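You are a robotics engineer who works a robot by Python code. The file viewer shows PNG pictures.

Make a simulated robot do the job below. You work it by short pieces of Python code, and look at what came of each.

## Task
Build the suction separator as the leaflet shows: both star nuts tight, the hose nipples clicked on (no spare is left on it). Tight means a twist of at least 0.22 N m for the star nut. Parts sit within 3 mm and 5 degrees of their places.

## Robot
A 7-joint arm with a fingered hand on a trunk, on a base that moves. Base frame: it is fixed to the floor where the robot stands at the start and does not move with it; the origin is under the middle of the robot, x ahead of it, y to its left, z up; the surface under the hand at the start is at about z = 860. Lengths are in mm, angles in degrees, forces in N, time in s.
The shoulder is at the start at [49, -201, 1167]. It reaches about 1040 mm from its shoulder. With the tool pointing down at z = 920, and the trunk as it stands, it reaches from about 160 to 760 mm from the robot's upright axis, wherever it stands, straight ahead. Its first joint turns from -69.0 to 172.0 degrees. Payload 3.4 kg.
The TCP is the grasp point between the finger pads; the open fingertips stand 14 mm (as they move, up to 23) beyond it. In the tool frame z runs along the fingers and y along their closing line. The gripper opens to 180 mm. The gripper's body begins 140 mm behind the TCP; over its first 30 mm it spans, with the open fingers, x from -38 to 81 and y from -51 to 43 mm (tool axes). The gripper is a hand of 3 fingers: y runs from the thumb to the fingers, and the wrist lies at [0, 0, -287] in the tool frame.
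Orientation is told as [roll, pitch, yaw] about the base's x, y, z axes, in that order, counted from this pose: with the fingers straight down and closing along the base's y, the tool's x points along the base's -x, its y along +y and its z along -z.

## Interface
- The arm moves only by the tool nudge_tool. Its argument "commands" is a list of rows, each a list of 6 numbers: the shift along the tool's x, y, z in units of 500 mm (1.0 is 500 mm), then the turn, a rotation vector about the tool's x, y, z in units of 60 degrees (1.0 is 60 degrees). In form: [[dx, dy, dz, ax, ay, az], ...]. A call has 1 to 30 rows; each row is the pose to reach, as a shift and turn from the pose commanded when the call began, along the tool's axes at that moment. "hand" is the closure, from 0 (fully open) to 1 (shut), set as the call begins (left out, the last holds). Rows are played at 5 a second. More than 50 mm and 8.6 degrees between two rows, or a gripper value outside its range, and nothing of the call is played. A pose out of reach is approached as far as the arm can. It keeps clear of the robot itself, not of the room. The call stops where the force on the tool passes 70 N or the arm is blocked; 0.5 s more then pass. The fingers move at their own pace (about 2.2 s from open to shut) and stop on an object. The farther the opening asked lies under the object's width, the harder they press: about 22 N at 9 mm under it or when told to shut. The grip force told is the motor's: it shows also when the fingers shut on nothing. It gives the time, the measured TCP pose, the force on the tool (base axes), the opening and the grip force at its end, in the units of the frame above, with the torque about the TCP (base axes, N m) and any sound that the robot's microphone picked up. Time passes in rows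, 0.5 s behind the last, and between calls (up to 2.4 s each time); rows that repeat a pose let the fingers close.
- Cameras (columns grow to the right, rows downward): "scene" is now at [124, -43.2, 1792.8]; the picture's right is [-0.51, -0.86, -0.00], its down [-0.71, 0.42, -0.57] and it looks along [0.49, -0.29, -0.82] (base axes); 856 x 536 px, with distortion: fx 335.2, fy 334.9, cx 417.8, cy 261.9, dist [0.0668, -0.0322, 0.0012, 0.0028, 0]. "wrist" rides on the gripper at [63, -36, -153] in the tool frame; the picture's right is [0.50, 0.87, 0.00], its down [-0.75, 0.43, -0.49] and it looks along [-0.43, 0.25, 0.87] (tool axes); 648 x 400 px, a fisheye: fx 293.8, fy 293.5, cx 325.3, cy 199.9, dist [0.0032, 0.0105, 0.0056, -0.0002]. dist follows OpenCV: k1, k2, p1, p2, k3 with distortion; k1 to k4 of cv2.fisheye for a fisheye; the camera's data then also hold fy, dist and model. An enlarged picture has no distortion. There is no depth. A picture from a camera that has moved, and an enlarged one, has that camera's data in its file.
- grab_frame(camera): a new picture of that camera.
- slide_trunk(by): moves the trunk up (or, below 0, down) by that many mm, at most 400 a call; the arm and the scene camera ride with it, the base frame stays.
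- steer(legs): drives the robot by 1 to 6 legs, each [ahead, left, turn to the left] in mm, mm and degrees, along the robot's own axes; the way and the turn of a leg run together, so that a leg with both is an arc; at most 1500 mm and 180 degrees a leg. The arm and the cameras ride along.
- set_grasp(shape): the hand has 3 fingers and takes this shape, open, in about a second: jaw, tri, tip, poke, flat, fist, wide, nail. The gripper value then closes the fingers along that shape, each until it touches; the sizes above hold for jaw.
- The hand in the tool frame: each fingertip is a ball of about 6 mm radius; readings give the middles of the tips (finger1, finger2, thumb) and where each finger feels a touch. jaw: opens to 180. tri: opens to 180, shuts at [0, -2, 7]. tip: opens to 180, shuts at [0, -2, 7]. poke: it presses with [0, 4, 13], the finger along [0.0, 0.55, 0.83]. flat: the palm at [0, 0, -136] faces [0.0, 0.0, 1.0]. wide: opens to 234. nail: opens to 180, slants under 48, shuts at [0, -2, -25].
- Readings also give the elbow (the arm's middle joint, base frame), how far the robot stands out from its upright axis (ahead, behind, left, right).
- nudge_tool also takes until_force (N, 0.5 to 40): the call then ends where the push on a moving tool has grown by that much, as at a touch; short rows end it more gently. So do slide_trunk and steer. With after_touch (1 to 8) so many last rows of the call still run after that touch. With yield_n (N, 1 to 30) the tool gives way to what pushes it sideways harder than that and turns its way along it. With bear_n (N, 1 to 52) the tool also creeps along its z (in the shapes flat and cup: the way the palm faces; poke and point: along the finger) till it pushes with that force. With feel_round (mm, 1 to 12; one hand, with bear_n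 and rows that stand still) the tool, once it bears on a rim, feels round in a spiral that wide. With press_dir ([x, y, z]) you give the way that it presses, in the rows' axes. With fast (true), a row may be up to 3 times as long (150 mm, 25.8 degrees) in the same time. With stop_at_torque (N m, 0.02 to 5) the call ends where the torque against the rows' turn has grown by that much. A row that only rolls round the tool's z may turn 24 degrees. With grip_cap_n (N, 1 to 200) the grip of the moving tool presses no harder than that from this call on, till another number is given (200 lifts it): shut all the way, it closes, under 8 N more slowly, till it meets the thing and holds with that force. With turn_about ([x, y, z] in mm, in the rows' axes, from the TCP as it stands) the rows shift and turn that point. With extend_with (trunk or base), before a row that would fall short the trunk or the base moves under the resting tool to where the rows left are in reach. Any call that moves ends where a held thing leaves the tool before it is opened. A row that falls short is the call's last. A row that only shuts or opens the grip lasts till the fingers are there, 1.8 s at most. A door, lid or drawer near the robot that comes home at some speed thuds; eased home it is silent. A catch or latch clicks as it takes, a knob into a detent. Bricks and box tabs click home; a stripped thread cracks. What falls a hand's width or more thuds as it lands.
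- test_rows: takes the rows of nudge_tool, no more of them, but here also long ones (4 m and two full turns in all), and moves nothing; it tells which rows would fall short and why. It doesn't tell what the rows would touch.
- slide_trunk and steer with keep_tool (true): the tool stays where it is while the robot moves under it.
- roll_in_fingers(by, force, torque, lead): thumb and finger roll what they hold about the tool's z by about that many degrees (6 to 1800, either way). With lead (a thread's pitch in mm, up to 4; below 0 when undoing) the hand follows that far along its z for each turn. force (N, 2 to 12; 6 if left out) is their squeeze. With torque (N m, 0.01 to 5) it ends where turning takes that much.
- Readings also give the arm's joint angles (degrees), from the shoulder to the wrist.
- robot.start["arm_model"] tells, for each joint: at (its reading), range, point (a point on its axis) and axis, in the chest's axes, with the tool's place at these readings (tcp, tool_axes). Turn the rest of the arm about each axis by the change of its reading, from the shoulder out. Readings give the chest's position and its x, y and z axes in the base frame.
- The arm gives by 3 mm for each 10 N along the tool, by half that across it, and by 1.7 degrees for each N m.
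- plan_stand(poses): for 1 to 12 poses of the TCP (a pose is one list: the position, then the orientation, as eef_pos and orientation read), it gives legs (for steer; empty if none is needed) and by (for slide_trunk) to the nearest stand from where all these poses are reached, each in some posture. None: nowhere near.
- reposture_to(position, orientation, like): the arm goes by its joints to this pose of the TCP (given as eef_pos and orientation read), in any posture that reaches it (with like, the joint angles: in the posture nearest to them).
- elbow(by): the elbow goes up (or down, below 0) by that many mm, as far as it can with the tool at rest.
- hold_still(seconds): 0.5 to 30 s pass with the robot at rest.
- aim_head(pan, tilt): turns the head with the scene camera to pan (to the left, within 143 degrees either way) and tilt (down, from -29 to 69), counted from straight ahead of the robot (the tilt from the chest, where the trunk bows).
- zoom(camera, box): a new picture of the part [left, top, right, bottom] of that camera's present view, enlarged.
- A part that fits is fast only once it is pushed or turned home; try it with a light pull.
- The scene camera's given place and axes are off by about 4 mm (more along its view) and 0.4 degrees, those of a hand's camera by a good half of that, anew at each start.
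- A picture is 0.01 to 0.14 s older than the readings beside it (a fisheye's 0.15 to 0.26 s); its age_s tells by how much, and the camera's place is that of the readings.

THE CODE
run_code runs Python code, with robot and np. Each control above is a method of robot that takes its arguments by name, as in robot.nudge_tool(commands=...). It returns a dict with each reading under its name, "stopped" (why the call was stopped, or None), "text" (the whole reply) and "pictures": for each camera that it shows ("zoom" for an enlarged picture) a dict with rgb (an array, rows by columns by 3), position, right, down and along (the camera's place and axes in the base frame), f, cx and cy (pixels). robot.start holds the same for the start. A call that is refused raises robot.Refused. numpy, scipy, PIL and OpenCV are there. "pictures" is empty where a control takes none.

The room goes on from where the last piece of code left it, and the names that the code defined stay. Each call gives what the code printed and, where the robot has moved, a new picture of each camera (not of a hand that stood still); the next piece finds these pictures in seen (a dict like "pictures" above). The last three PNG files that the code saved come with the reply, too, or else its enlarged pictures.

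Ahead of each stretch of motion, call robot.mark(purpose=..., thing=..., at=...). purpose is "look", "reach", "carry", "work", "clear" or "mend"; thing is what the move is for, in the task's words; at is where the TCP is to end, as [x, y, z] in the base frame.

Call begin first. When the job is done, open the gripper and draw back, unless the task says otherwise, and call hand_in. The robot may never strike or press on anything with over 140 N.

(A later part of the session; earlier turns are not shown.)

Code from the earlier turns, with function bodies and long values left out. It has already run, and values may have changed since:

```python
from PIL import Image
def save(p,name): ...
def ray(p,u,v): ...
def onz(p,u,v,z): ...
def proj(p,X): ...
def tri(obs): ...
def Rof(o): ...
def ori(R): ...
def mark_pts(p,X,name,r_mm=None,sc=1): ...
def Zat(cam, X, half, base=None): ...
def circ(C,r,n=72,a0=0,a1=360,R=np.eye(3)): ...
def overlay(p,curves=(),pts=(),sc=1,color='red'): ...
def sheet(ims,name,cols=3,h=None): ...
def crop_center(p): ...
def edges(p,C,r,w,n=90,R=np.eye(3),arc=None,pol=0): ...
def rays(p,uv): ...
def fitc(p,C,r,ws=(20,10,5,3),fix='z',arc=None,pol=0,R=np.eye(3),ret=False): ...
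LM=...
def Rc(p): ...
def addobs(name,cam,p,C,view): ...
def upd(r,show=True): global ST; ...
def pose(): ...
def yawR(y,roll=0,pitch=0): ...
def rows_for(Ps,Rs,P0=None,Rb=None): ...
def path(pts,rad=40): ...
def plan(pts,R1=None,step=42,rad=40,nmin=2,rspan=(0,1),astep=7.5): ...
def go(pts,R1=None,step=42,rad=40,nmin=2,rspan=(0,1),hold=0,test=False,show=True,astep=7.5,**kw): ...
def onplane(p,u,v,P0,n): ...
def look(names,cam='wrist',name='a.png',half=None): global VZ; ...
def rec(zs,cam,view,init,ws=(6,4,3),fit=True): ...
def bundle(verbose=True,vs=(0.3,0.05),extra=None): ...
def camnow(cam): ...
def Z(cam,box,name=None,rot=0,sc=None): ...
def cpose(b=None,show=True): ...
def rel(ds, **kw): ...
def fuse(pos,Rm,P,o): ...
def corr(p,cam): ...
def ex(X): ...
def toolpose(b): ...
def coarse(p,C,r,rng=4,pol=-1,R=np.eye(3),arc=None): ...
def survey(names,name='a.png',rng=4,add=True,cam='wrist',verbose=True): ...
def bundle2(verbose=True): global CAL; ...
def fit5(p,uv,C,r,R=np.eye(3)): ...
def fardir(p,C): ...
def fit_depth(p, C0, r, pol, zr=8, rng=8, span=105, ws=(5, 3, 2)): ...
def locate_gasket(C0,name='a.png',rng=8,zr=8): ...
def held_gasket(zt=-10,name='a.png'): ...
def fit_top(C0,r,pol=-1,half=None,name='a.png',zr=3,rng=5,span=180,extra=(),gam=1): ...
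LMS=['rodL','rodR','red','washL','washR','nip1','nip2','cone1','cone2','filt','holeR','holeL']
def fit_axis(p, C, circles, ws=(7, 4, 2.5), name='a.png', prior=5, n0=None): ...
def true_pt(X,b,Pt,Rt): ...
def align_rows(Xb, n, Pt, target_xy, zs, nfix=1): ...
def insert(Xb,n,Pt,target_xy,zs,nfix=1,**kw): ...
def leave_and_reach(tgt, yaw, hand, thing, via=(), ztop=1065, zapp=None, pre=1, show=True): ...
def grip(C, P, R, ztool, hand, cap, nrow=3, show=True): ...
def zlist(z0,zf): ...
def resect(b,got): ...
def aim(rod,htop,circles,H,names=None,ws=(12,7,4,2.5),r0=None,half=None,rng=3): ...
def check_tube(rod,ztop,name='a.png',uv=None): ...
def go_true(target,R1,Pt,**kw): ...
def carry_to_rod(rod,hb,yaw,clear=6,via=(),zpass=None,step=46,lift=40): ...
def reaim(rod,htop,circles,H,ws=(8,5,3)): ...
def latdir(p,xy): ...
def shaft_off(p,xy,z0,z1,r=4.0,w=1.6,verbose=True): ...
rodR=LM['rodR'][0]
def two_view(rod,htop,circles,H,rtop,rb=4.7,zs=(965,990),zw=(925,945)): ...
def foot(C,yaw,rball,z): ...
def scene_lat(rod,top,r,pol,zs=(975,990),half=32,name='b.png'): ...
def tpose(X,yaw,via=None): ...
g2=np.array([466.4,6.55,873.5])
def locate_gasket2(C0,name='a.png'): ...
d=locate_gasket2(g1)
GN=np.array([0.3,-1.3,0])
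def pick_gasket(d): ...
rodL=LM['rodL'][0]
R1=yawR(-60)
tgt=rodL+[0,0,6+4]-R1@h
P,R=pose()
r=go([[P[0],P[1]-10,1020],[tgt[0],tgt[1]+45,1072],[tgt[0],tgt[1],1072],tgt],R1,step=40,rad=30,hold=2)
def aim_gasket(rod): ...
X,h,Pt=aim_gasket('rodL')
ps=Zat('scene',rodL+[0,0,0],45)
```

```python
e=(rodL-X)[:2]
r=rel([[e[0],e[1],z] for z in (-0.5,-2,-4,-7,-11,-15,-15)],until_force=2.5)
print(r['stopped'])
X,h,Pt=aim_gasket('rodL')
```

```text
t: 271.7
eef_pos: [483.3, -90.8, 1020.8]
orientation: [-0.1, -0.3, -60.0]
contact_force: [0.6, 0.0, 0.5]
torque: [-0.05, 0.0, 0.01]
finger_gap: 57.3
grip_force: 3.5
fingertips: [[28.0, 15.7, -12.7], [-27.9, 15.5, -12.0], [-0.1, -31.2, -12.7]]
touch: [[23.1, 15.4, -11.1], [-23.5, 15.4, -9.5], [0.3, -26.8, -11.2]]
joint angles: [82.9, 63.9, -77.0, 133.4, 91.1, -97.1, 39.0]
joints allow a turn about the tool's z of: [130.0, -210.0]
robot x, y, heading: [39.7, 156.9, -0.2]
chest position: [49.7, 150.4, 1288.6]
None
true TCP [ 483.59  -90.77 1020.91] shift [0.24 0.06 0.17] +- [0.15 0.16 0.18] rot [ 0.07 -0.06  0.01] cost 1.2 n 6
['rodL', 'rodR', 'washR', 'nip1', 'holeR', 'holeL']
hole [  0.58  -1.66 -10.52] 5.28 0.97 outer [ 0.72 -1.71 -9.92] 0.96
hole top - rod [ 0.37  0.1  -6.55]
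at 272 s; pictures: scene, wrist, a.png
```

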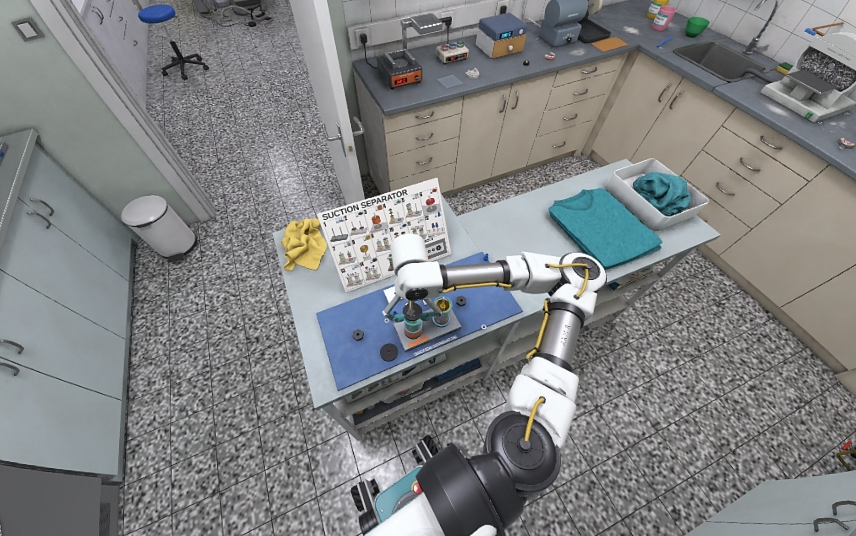

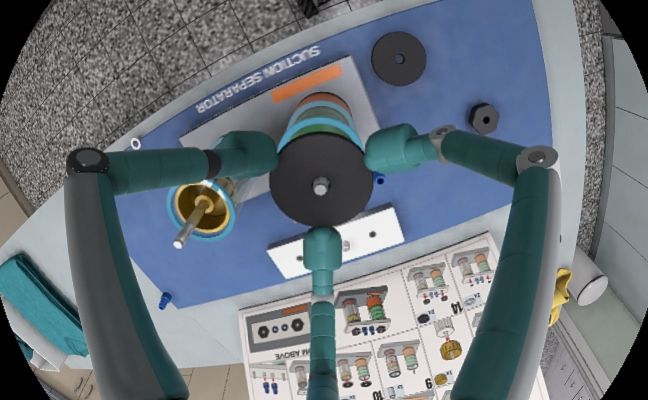

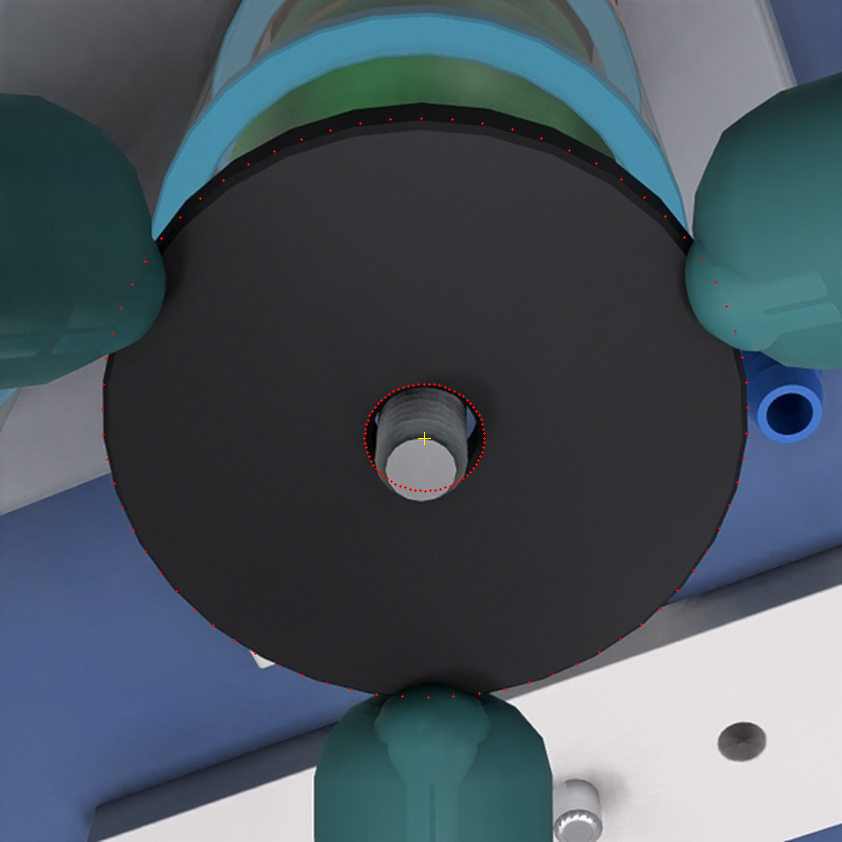

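```python
D=X[2]-1002.5
r=rel([[-0.35,-0.1,-z] for z in (2,4.5,6.5,8.5,12,18,D-4,D-1.5,D+0.3,D+1.2)],until_force=2.5)
print(r['stopped'])
X,h,Pt=aim_gasket('rodL'); print(X)
```

```text
t: 274.2
eef_pos: [482.2, -90.1, 992.8]
orientation: [-0.1, -0.3, -60.0]
contact_force: [-0.5, 0.5, 1.0]
torque: [-0.02, 0.01, -0.02]
finger_gap: 57.6
grip_force: 4.2
fingertips: [[27.7, 16.4, -11.3], [-27.9, 15.5, -12.0], [-0.9, -31.8, -12.6]]
touch: [[23.0, 15.4, -11.0], [-24.1, 15.6, -10.3], [-0.6, -27.0, -10.3]]
joint angles: [79.8, 64.1, -78.6, 133.7, 87.0, -94.7, 38.8]
joints allow a turn about the tool's z of: [130.0, -210.0]
robot x, y, heading: [39.7, 156.9, -0.2]
chest position: [49.5, 150.6, 1288.6]
None
true TCP [482.87 -90.3  992.7 ] shift [ 0.47 -0.13 -0.3 ] +- [0.13 0.13 0.17] rot [ 0.12 -0.07 -0.02] cost 1.1 n 6
['rodL', 'rodR', 'nip1', 'nip2', 'holeR', 'holeL']
hole [  0.54  -1.72 -10.32] 5.28 0.89 outer [ 0.46 -1.7  -9.72] 0.98
hole top - rod [ -0.3    0.42 -34.97]
[ 481.12  -90.7  1003.02]
at 274 s; pictures: scene, wrist, a.png
```

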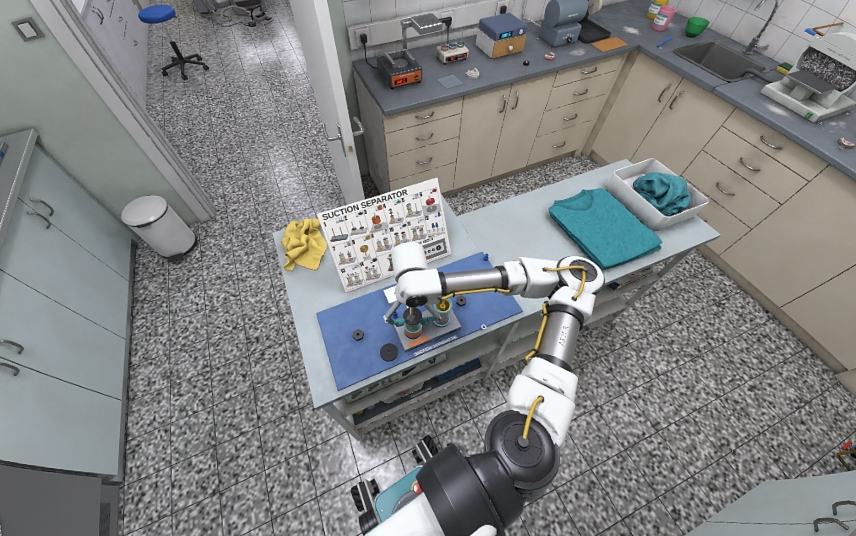

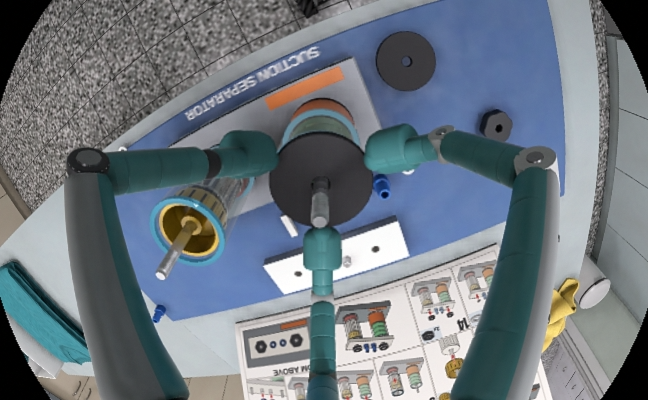

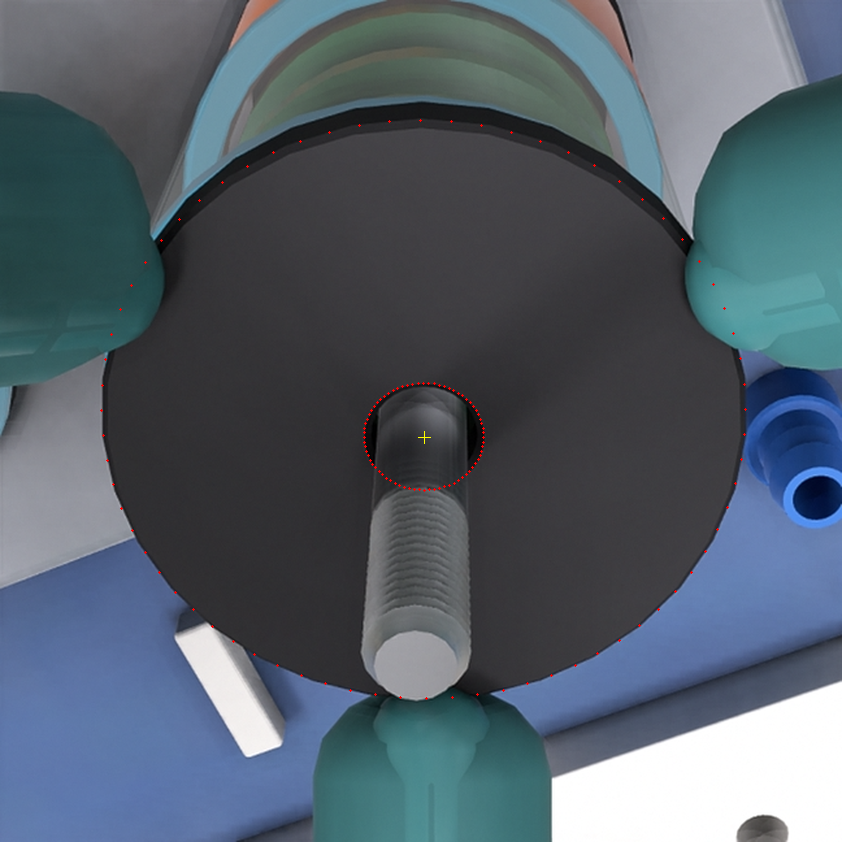

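```python
b=camnow('wrist'); p=Zat('wrist',np.array([480,-15,885.]),75,b)
cs=[]
for a in np.radians([90,210,330]):
    dv=np.array([np.cos(a),np.sin(a),0])
    for rr in (40,50,60): cs.append(circ(np.r_[g2[:2],892]+dv*rr,11))
overlay(p,cs+[circ(g2,28.4)],[g2],sc=1.4).save('a.png')
```

```text
at 274 s; pictures: a.png
```

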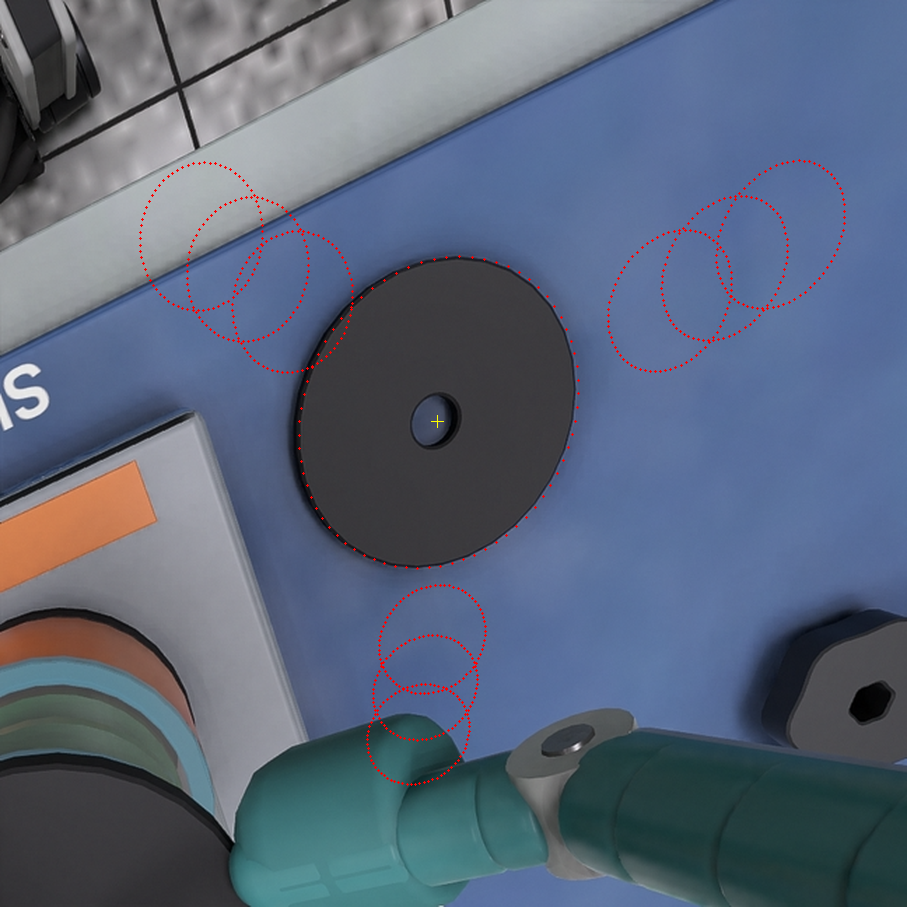

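```python
P,R=pose(); tgt=np.r_[(g2-yawR(-60)@GN)[:2],881]
robot.mark(purpose='clear',thing='gasket',at=[P[0],P[1],1055])
r=rel([[0,0,z] for z in (0,4,30,58)],hand=0.645,show=False)
robot.mark(purpose='reach',thing='gasket',at=[tgt[0],tgt[1],863])
P,R=pose()
r=go([[P[0]-3,P[1]+20,1062],[tgt[0],tgt[1]+4,1058],[tgt[0],tgt[1],960],tgt],yawR(-60),step=46,rad=30,hand=0.672,hold=2)
d=locate_gasket2(g2)
```

```text
t: 278.2
eef_pos: [470.1, 5.9, 879.2]
orientation: [-0.2, 0.1, -60.2]
contact_force: [0.7, -0.6, -0.4]
mean force: [0.32, 0.05, -0.43]
torque: [-0.04, -0.02, 0.0]
finger_gap: 59.2
grip_force: 0.1
fingertips: [[31.6, 17.7, -10.0], [-31.0, 18.2, -9.8], [0.5, -35.9, -10.3]]
joint angles: [71.2, 51.0, -89.6, 131.9, 70.7, -87.4, 51.2]
joints allow a turn about the tool's z of: [120.0, -220.0]
robot x, y, heading: [39.7, 156.9, -0.2]
chest position: [50.0, 151.5, 1286.0]
gasket [467.17   6.79 872.75] 0.96 rel [-2.85  0.88 -6.49] tool [ 2.17 -2.02  6.5 ]
at 278 s; pictures: scene, wrist, a.png
```

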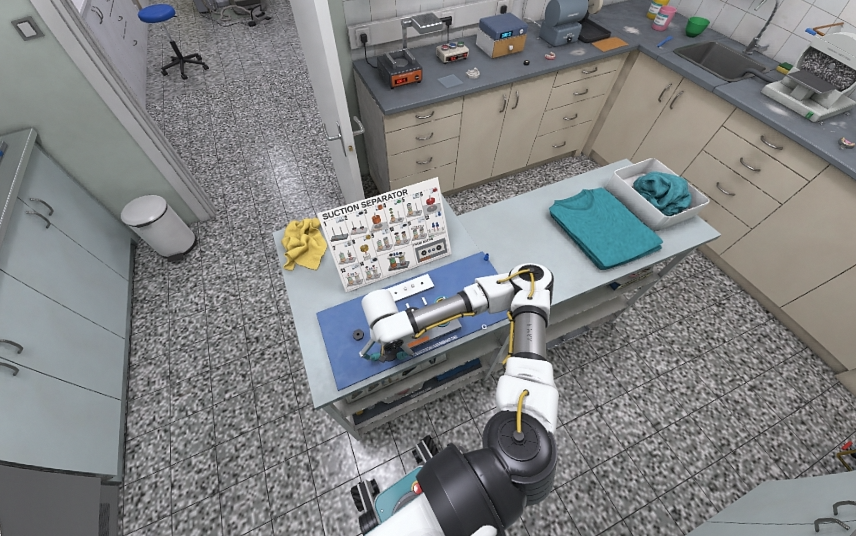

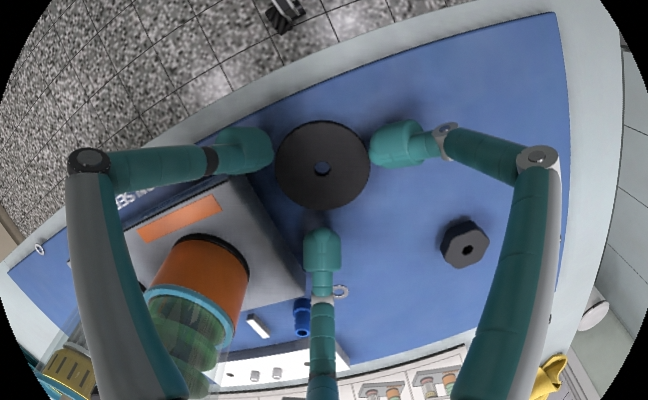

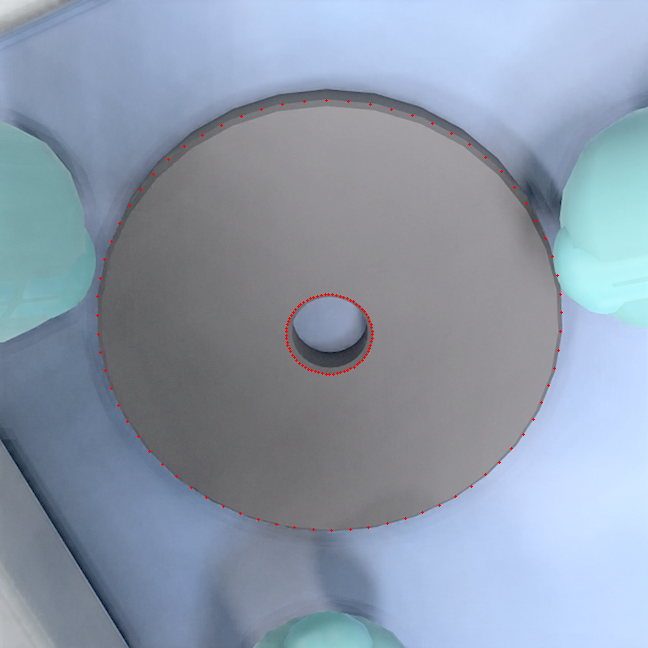

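```python
GN=np.array([0.7,-1.6,0])
P,R=pose(); e=d-R@GN+[-0.2,-0.3,0]; h0=-d[2]+6+3
zs=[1.5,4,h0-7,h0-3,h0-0.5,h0+1.5,h0+2.7]
r=rel([[e[0]*min(1,(i+1)/2),e[1]*min(1,(i+1)/2),-z] for i,z in enumerate(zs)],until_force=16)
if r['stopped'] is None and 5<r['contact_force'][2]<14:
    r=rel([[0,0,-0.4]]*2,hand=0.697,grip_cap_n=4)
    if r['grip_force']>2:
        robot.mark(purpose='carry',thing='gasket',at=[469,-189,993])
        r=rel([[0,0,z] for z in (2,5,9,15,25,40)])
        h=held_gasket()
```

```text
t: 280.0
eef_pos: [468.2, 6.9, 865.0]
orientation: [0.0, 0.0, -59.9]
contact_force: [-0.5, -0.4, 7.2]
torque: [-0.06, 0.09, 0.01]
finger_gap: 58.9
grip_force: 0.0
fingertips: [[31.6, 17.7, -10.0], [-31.0, 18.2, -9.8], [0.5, -35.9, -10.3]]
touch: [[28.6, 17.2, -3.2], [-29.3, 16.6, -2.9], [0.0, -37.8, -3.4]]
joint angles: [69.7, 50.6, -90.4, 131.1, 68.6, -86.4, 51.0]
joints allow a turn about the tool's z of: [130.0, -230.0]
robot x, y, heading: [39.7, 156.9, -0.2]
chest position: [49.8, 150.9, 1285.7]
t: 280.7
eef_pos: [467.7, 8.4, 863.1]
orientation: [0.0, -0.1, -59.9]
contact_force: [-0.1, -0.3, 4.5]
torque: [0.0, 0.07, 0.03]
finger_gap: 57.9
grip_force: 4.2
fingertips: [[28.1, 16.0, -12.0], [-27.8, 16.3, -11.6], [-0.1, -33.3, -11.9]]
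touch: [[24.1, 14.8, -9.2], [-23.6, 14.4, -9.2], [0.1, -31.0, -7.1]]
joint angles: [69.5, 50.6, -90.5, 131.1, 68.3, -86.4, 51.1]
joints allow a turn about the tool's z of: [130.0, -230.0]
robot x, y, heading: [39.6, 156.9, -0.2]
chest position: [50.0, 150.7, 1285.6]
t: 282.4
eef_pos: [468.9, 7.1, 901.8]
orientation: [0.0, 0.0, -59.9]
contact_force: [0.0, -0.4, 0.2]
torque: [-0.02, 0.02, 0.03]
finger_gap: 57.9
grip_force: 3.8
fingertips: [[28.1, 16.0, -12.0], [-27.8, 16.3, -11.6], [0.5, -31.9, -11.8]]
touch: [[23.8, 15.6, -10.5], [-22.9, 14.9, -10.0], [-0.1, -28.0, -10.4]]
joint angles: [72.7, 51.3, -87.5, 133.3, 73.5, -89.4, 51.7]
joints allow a turn about the tool's z of: [120.0, -220.0]
robot x, y, heading: [39.7, 156.9, -0.2]
chest position: [50.3, 150.8, 1285.7]
hole [  0.65  -2.03 -10.13] 5.28 1.0 outer [ 0.62 -2.03 -9.53] 0.92
at 282 s; pictures: scene, wrist, a.png
```

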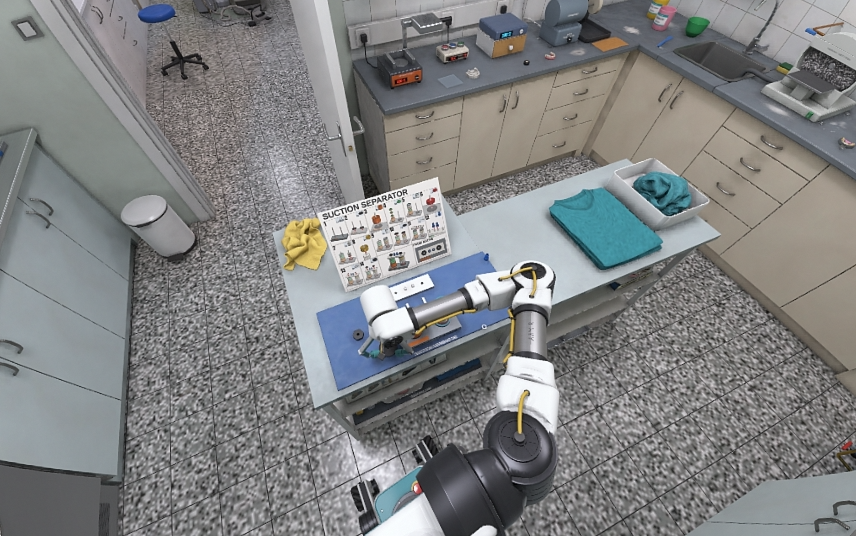

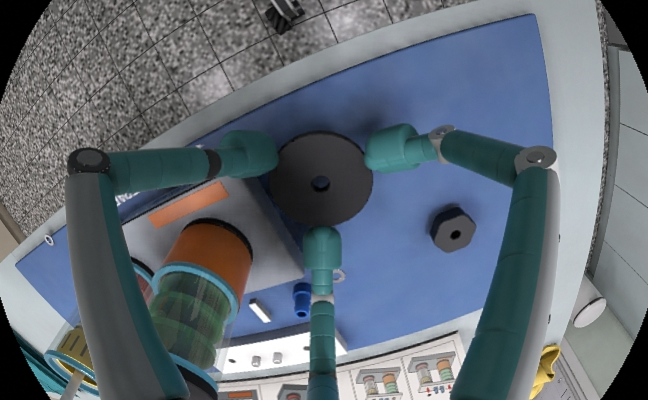

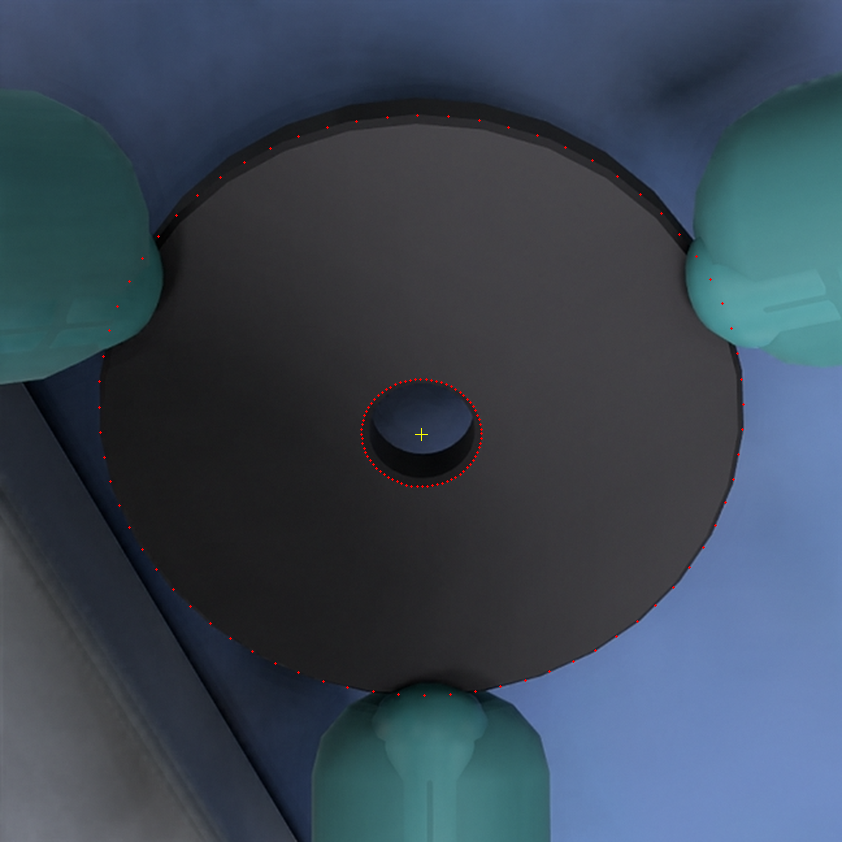

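```python
R1=yawR(-30); tgt=rodR+[0,0,6+4.5]-R1@h
P,R=pose()
r=go([[P[0],P[1],1070],[tgt[0],tgt[1],1074],tgt],R1,step=40,rad=35,rspan=(0.35,0.9),hold=2)
X,h,Pt=aim_gasket('rodR')
```

```text
t: 285.7
eef_pos: [468.9, -189.6, 1038.7]
orientation: [0.0, 0.1, -30.3]
contact_force: [-0.4, -0.2, -0.5]
mean force: [-0.18, -0.02, -0.46]
torque: [0.02, 0.01, 0.0]
finger_gap: 57.9
grip_force: 4.3
fingertips: [[28.1, 16.0, -12.0], [-27.8, 16.3, -11.6], [0.5, -31.9, -11.8]]
touch: [[23.1, 14.7, -10.1], [-24.4, 15.4, -9.5], [0.0, -27.6, -9.5]]
joint angles: [80.3, 76.8, -71.3, 131.5, 93.6, -98.0, -5.3]
joints allow a turn about the tool's z of: [170.0, -160.0]
robot x, y, heading: [39.7, 156.9, -0.2]
chest position: [48.4, 150.9, 1287.6]
true TCP [ 469.42 -189.58 1037.19] shift [ 0.23  0.01 -1.29] +- [0.27 0.46 0.27] rot [ 0.1  -0.04  0.04] cost 0.7 n 5
['rodL', 'washR', 'nip1', 'nip2', 'holeL']
hole [ 0.69 -1.68 -9.88] 5.29 1.0 outer [ 0.7  -1.72 -9.28] 0.96
hole top - rod [-1.01 -0.27  9.08]
at 286 s; pictures: scene, wrist, a.png
```

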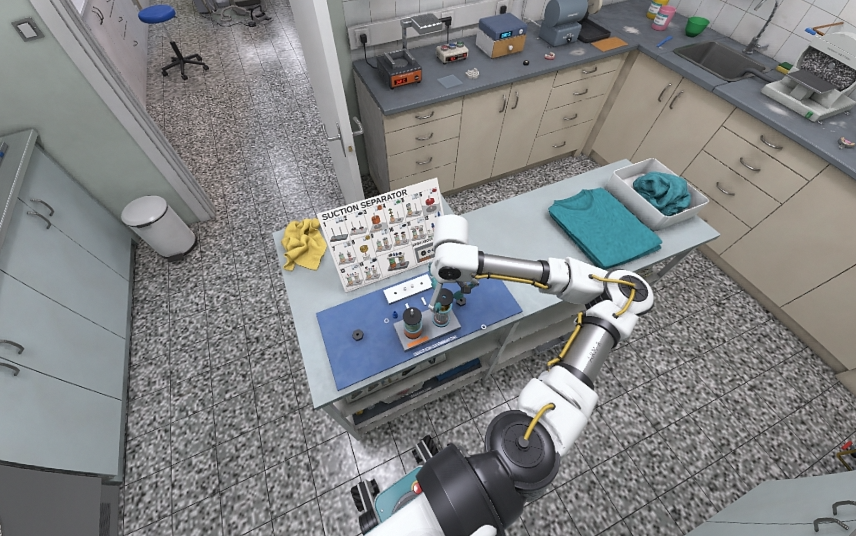

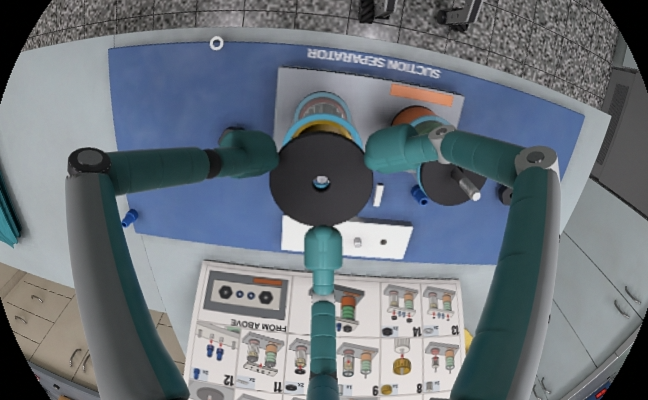

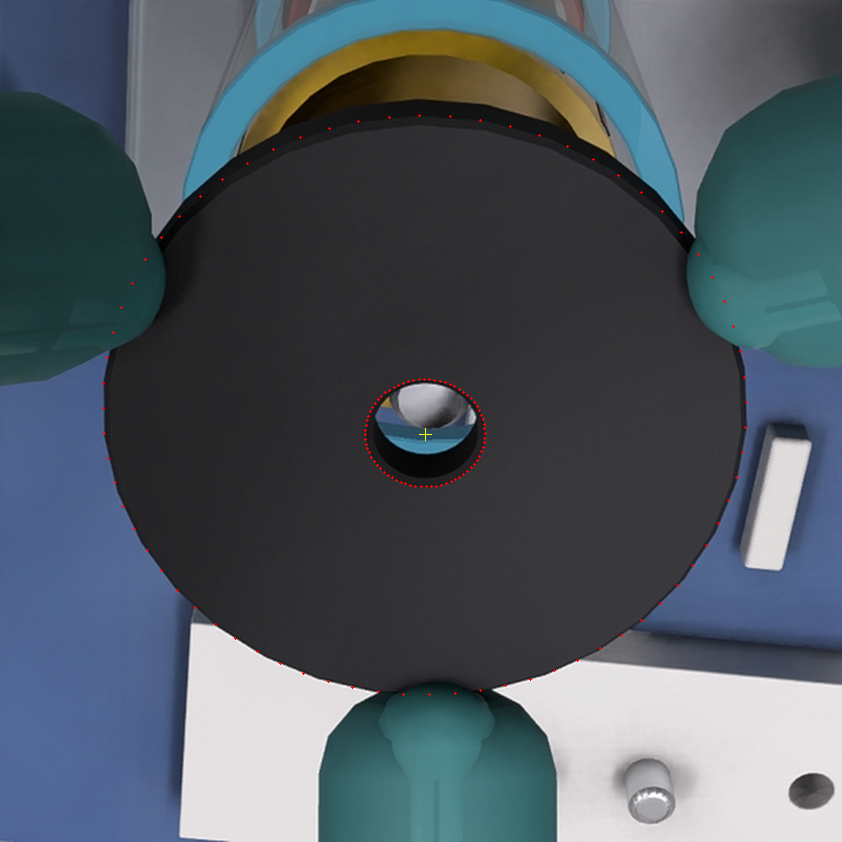

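```python
e=(rodR-X)[:2]
r=rel([[e[0],e[1],z] for z in (-0.5,-2,-4,-7,-11,-14,-14)],until_force=2.5)
print(r['stopped'])
X,h,Pt=aim_gasket('rodR')
```

```text
t: 287.6
eef_pos: [469.3, -189.6, 1023.2]
orientation: [0.0, 0.1, -30.3]
contact_force: [-0.1, -0.1, -0.7]
torque: [0.04, -0.01, 0.02]
finger_gap: 57.9
grip_force: 3.9
fingertips: [[28.1, 16.0, -12.0], [-28.0, 17.7, -12.2], [0.5, -31.9, -11.8]]
touch: [[23.1, 14.9, -10.4], [-23.8, 14.5, -10.2], [0.0, -26.6, -9.5]]
joint angles: [78.6, 76.9, -72.1, 131.8, 91.7, -96.4, -5.4]
joints allow a turn about the tool's z of: [170.0, -160.0]
robot x, y, heading: [39.7, 156.9, -0.2]
chest position: [48.5, 151.0, 1287.6]
None
true TCP [ 469.56 -189.72 1022.68] shift [ 0.18 -0.29 -0.61] +- [0.17 0.18 0.16] rot [ 0.11 -0.04 -0.  ] cost 0.5 n 5
['rodL', 'rodR', 'washR', 'nip1', 'holeL']
hole [ 0.72 -1.67 -9.89] 5.27 0.99 outer [ 0.75 -1.7  -9.29] 0.94
hole top - rod [-0.9  -0.39 -5.43]
at 288 s; pictures: scene, wrist, a.png
```

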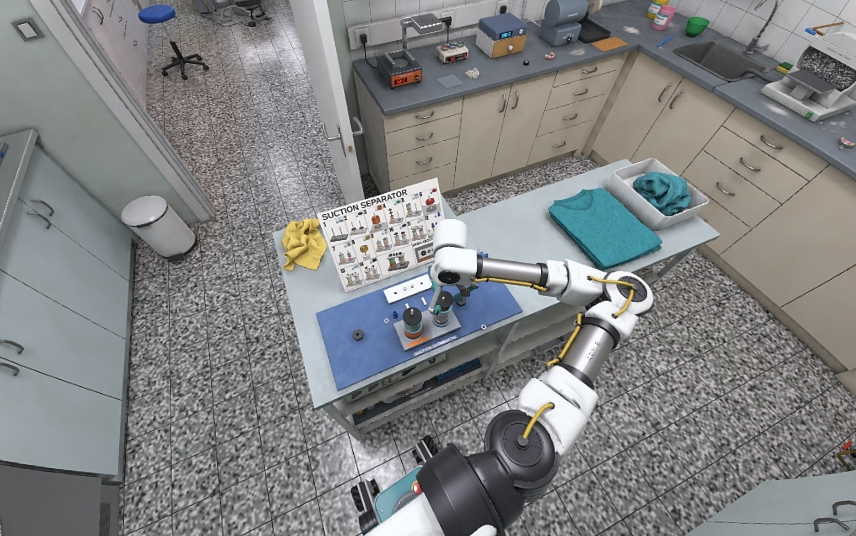

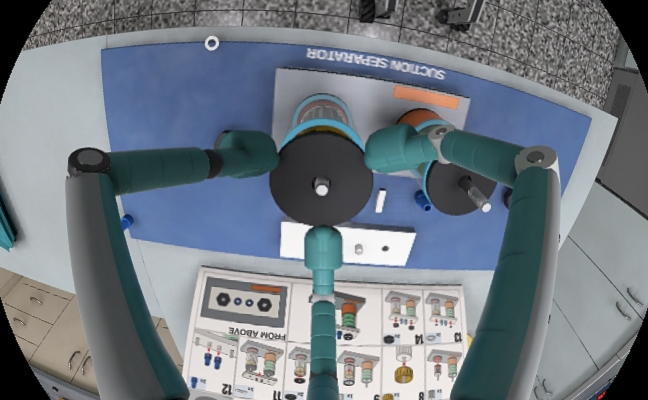

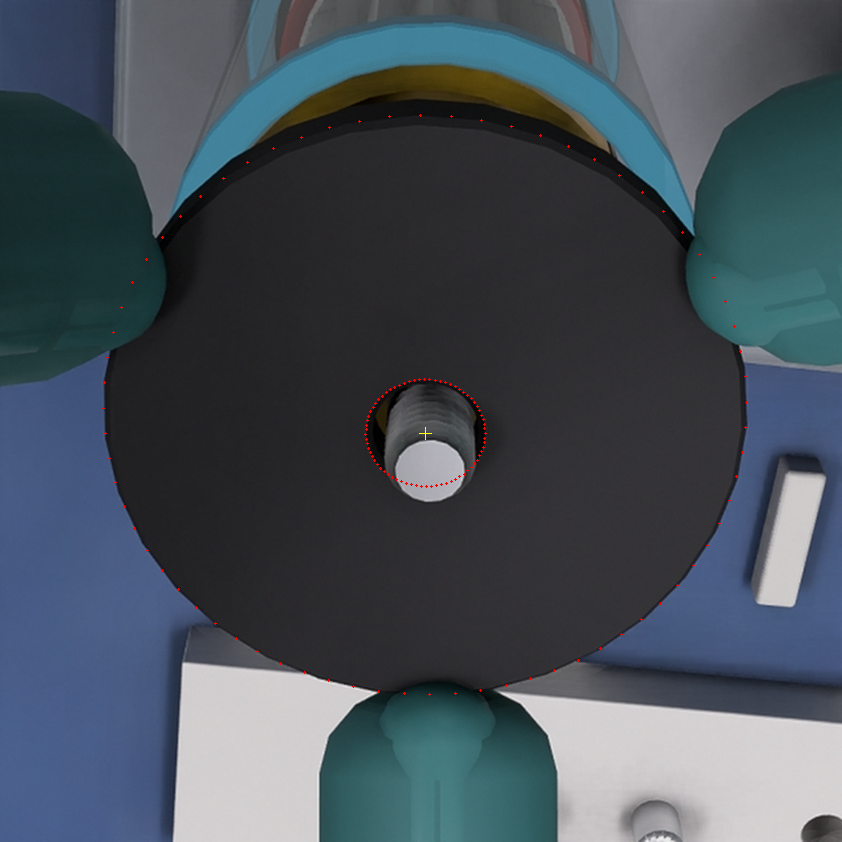

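```python
D=X[2]-1002.8
r=rel([[0.85,0.35,-z] for z in (2,4.5,7,9.5,13,19,D-4,D-1.5,D+0.3,D+1.2)],until_force=2.5)
print(r['stopped'])
X,h,Pt=aim_gasket('rodR'); print(X)
```

```text
t: 290.6
eef_pos: [470.4, -189.3, 992.8]
orientation: [0.0, 0.1, -30.3]
contact_force: [0.4, 0.3, 1.3]
torque: [-0.01, 0.0, -0.01]
finger_gap: 57.5
grip_force: 4.6
fingertips: [[28.1, 16.0, -12.0], [-27.9, 16.0, -12.0], [0.5, -31.9, -11.8]]
touch: [[23.4, 14.8, -10.3], [-23.3, 14.3, -9.6], [-1.0, -28.2, -9.9]]
joint angles: [75.4, 76.8, -73.8, 131.8, 87.9, -93.2, -5.5]
joints allow a turn about the tool's z of: [170.0, -160.0]
robot x, y, heading: [39.7, 156.9, -0.2]
chest position: [48.3, 151.1, 1287.6]
stopped in row 10: the force on the tool changed by as much as was asked; the commanded pose now lies on the row's line, as far along as the tool got
stopped in row 10: the force on the tool changed by as much as was asked; the commanded pose now lies on the row's line, as far along as the tool got
true TCP [ 470.67 -188.84  993.02] shift [0.1  0.29 0.07] +- [0.25 0.16 0.26] rot [ 0.17 -0.02  0.07] cost 0.5 n 4
['rodR', 'washR', 'nip1', 'holeL']
hole [  0.56  -1.64 -10.45] 5.28 0.9 outer [ 0.52 -1.64 -9.85] 0.93
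hole top - rod [  0.41   0.43 -34.52]
[ 469.4  -190.03 1003.47]
at 291 s; pictures: scene, wrist, a.png
```

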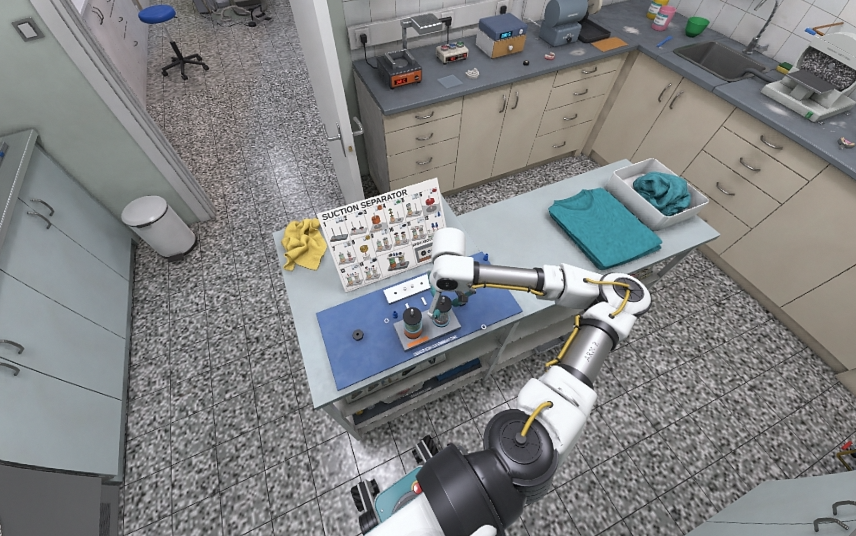

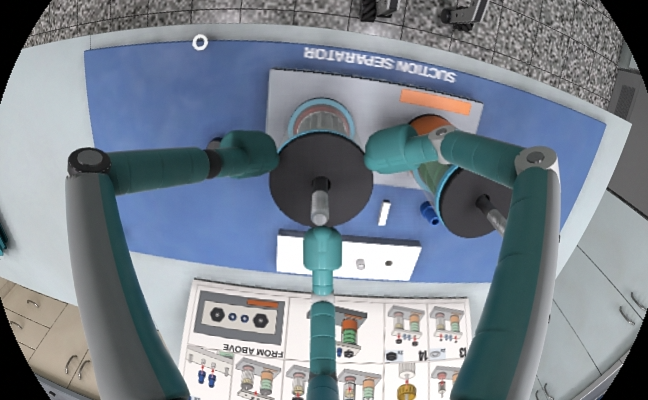

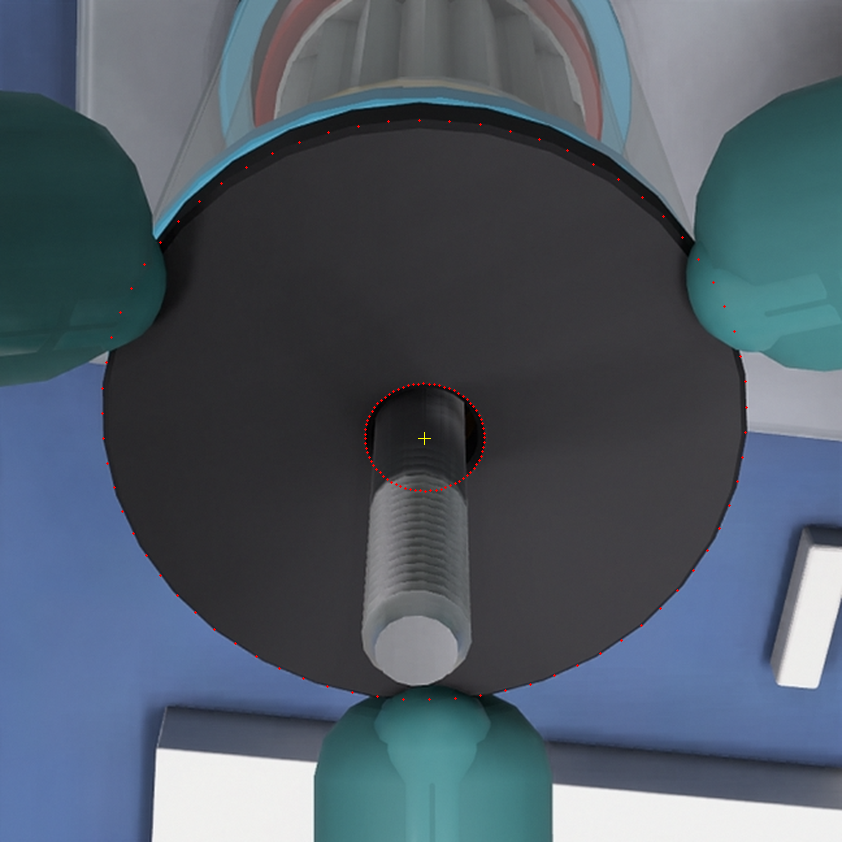

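```python
bs=camnow('scene'); Cp=(LM['holeL'][0]+LM['holeR'][0])/2
up=(LM['holeL'][0]-LM['holeR'][0]); print(np.linalg.norm(up),np.degrees(np.arctan2(up[1],up[0]))); up[2]=0; up/=np.linalg.norm(up); vp=np.array([up[1],-up[0],0])
ur=rodL-rodR; print(np.linalg.norm(ur),np.degrees(np.arctan2(ur[1],ur[0])))
p=Zat('scene',Cp+[-25,0,0],85,bs)
def rect(C,u,v,a,b,n=40):
    t=np.linspace(-1,1,n)[:,None]
    return np.r_[C+u*a*t+v*b,C+u*a*t-v*b,C+u*a+v*b*t,C-u*a+v*b*t]
overlay(p,[rect(Cp,up,vp,85,28)],[Cp],sc=1.6).save('a.png')
pw=Zat('wrist',Cp+[-25,0,0],95); overlay(pw,[rect(Cp,up,vp,85,28)],[Cp],sc=1.6).save('b.png')
```

```text
99.69068691463336 82.91241201034457
100.10591242123239 82.86921188434144
at 291 s; pictures: a.png, b.png
```

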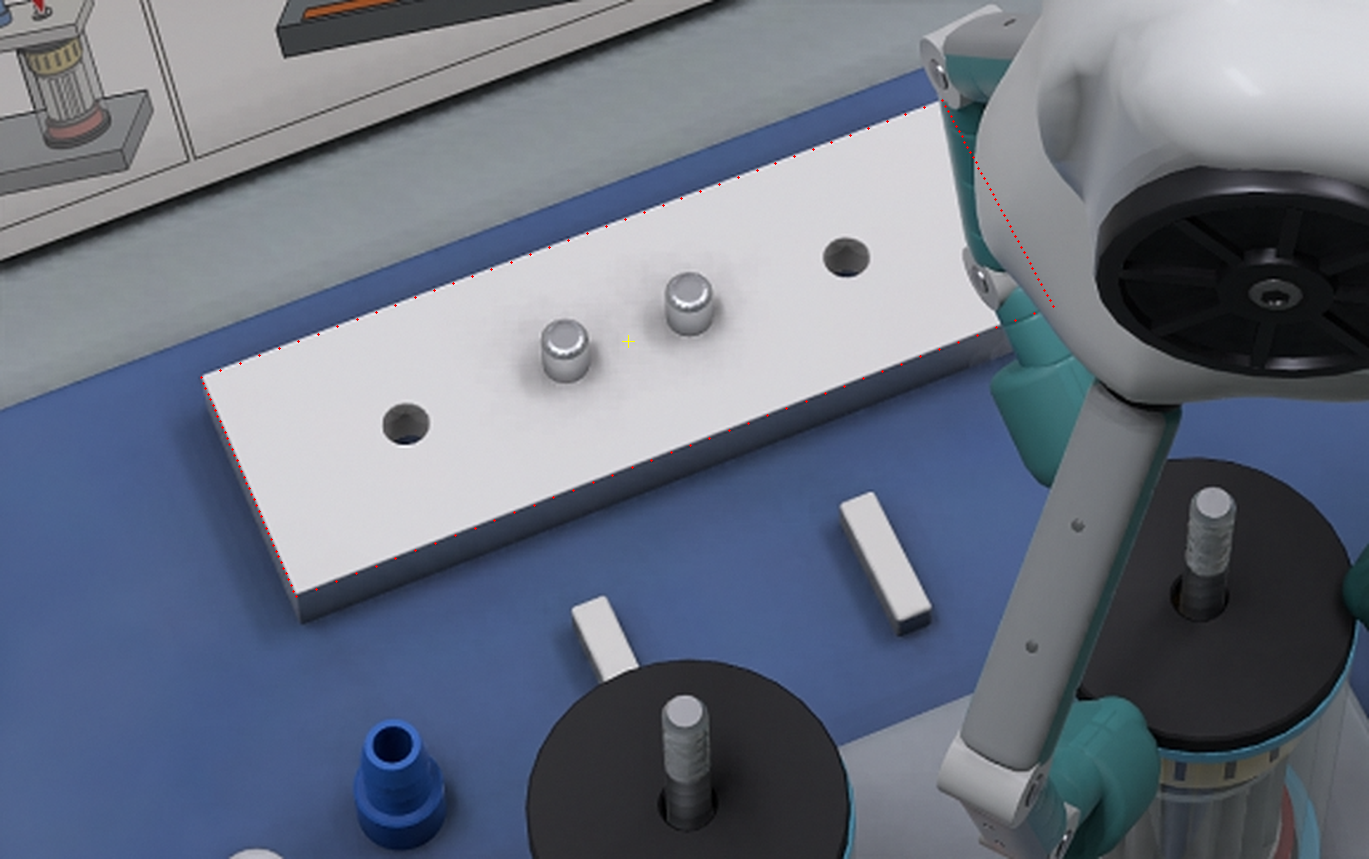

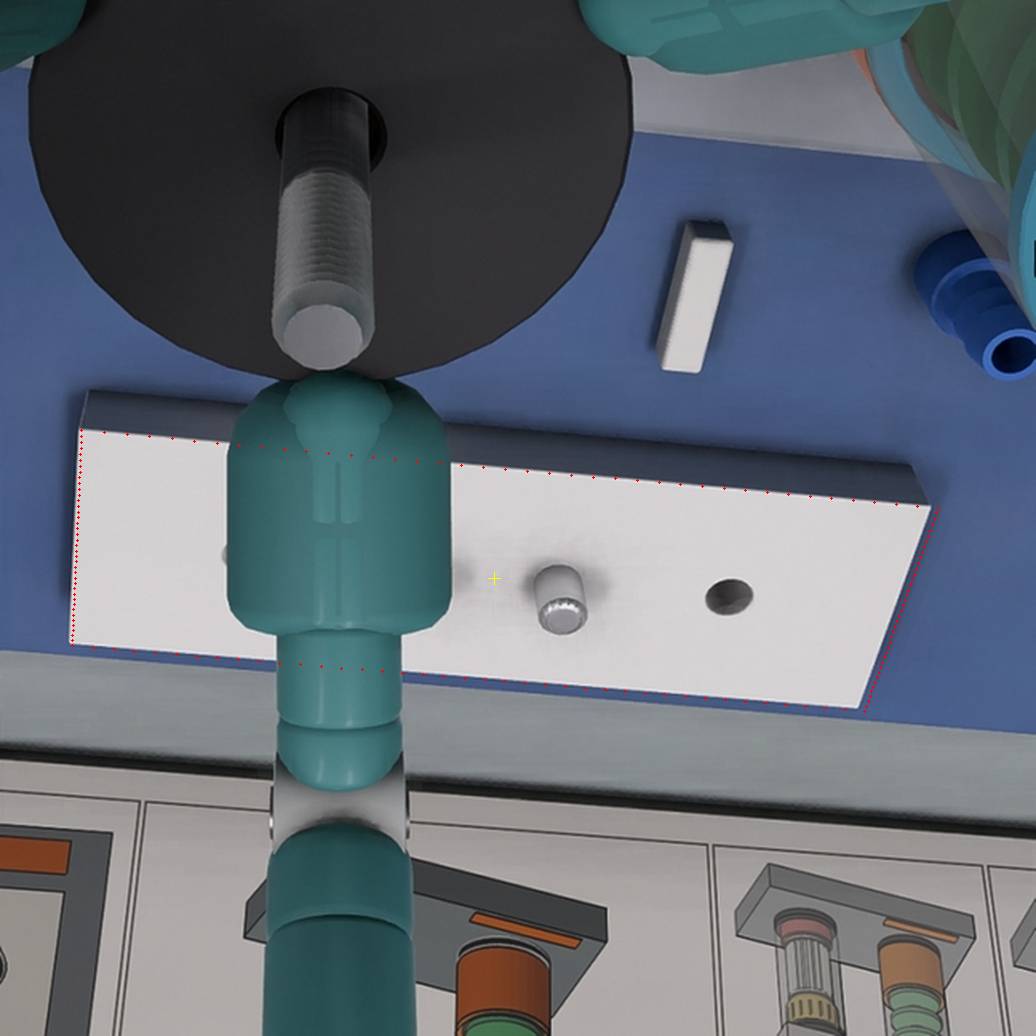

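```python
for uv in [(605,597),(572,609),(840,505),(874,492)]:
    X=onz(p,uv[0]/1.6,uv[1]/1.6,875.5)-Cp; print(X@up,X@vp)
print(tpose(np.array([642,-162,880.]),-97.1))
print(robot.start['text'][:1500])
```

```text
26.32660589202163 -50.189505175453874
33.5561766779946 -50.01169684403111
-26.328934334454104 -50.068613097924974
-34.006161809231685 -50.11753911633232
every row is in reach
t: 0.0
eef_pos: [513.3, -89.3, 1118.9]
orientation: [0.0, 0.2, 0.0]
contact_force: [0.0, 0.3, 0.0]
torque: [-0.02, -0.02, 0.01]
finger_gap: 179.6
grip_force: 0.0
shape: jaw
fingertips: [[82.7, 47.5, 7.1], [-82.4, 48.5, 7.2], [-0.1, -95.9, 6.8]]
joint angles: [106.9, 33.3, -65.2, 109.8, 111.0, -115.2, -6.7]
elbow: [376.2, -388.4, 1244.9]
trunk travel left (down, up): [-275.0, 267.0]
robot x, y, heading: [-1.1, 1.8, 0.0]
stands out: [606.0, 255.0, 238.0, 471.0]
chest position: [33.1, -4.0, 1169.2]
chest axes: [[0.9951, 0.0003, -0.0993], [0.0, 1.0, 0.0035], [0.0993, -0.0035, 0.995]]
head pan, tilt: [-30.5, 55.0]
at 291 s; pictures: scene, wrist
```

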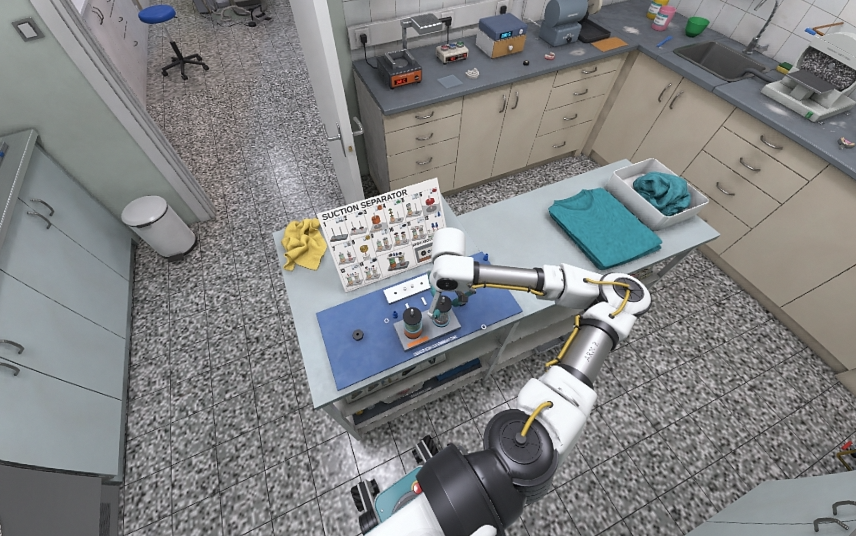

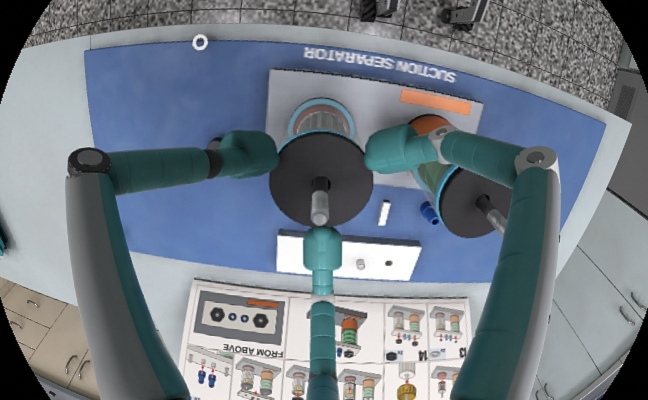

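```python
YP=-97.1; R1=yawR(YP)
hp=np.array([0.2,-12.2,0.5])   # plate's top centre in the tool frame
tgt=Cp-R1@hp+[0,0,6]
P,R=pose()
robot.mark(purpose='clear',thing='gasket',at=[P[0],P[1],1064])
r=rel([[0,0,z] for z in (0,4,35,71)],hand=0.645,show=False)
robot.mark(purpose='reach',thing='top plate',at=list(map(float,tgt-[0,0,6])))
upd(robot.set_grasp(shape='jaw'),False)
P,R=pose()
r=go([[tgt[0]-20,tgt[1]-3,1062],[tgt[0],tgt[1],980],tgt],R1,step=44,rad=70,rspan=(0,0.7),hand=0.433,hold=2)
b,got=survey(['holeL','holeR','nip1','washL','rodL','rodR'],name='a.png',add=False,rng=6)
P,R=toolpose(b)
for k in ('holeL','holeR'):
    if k in got: print(k,R.T@(got[k][1]-P))
```

```text
t: 297.2
eef_pos: [644.0, -162.3, 888.6]
orientation: [0.0, 0.0, -97.1]
contact_force: [0.7, 0.0, -0.3]
mean force: [0.4, -0.01, -0.16]
torque: [0.07, 0.02, 0.01]
finger_gap: 101.7
grip_force: 0.1
fingertips: [[49.2, 29.1, 8.7], [-49.8, 28.4, 8.1], [0.5, -56.5, 7.9]]
joint angles: [71.2, 51.9, -78.6, 96.1, 77.2, -87.0, 50.3]
joints allow a turn about the tool's z of: [120.0, -220.0]
robot x, y, heading: [39.7, 156.9, -0.2]
chest position: [50.7, 150.7, 1287.1]
holeL d [0.76 2.42] r 4.83/4.92 q 0.99 sc 5.0 
holeR d [0.73 2.25] r 5.04/4.92 q 0.90 sc 5.0 
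holeL [ 52.72 -12.83   6.62]
holeR [-47.15 -12.8    6.51]
at 297 s; pictures: scene, wrist, a.png
```

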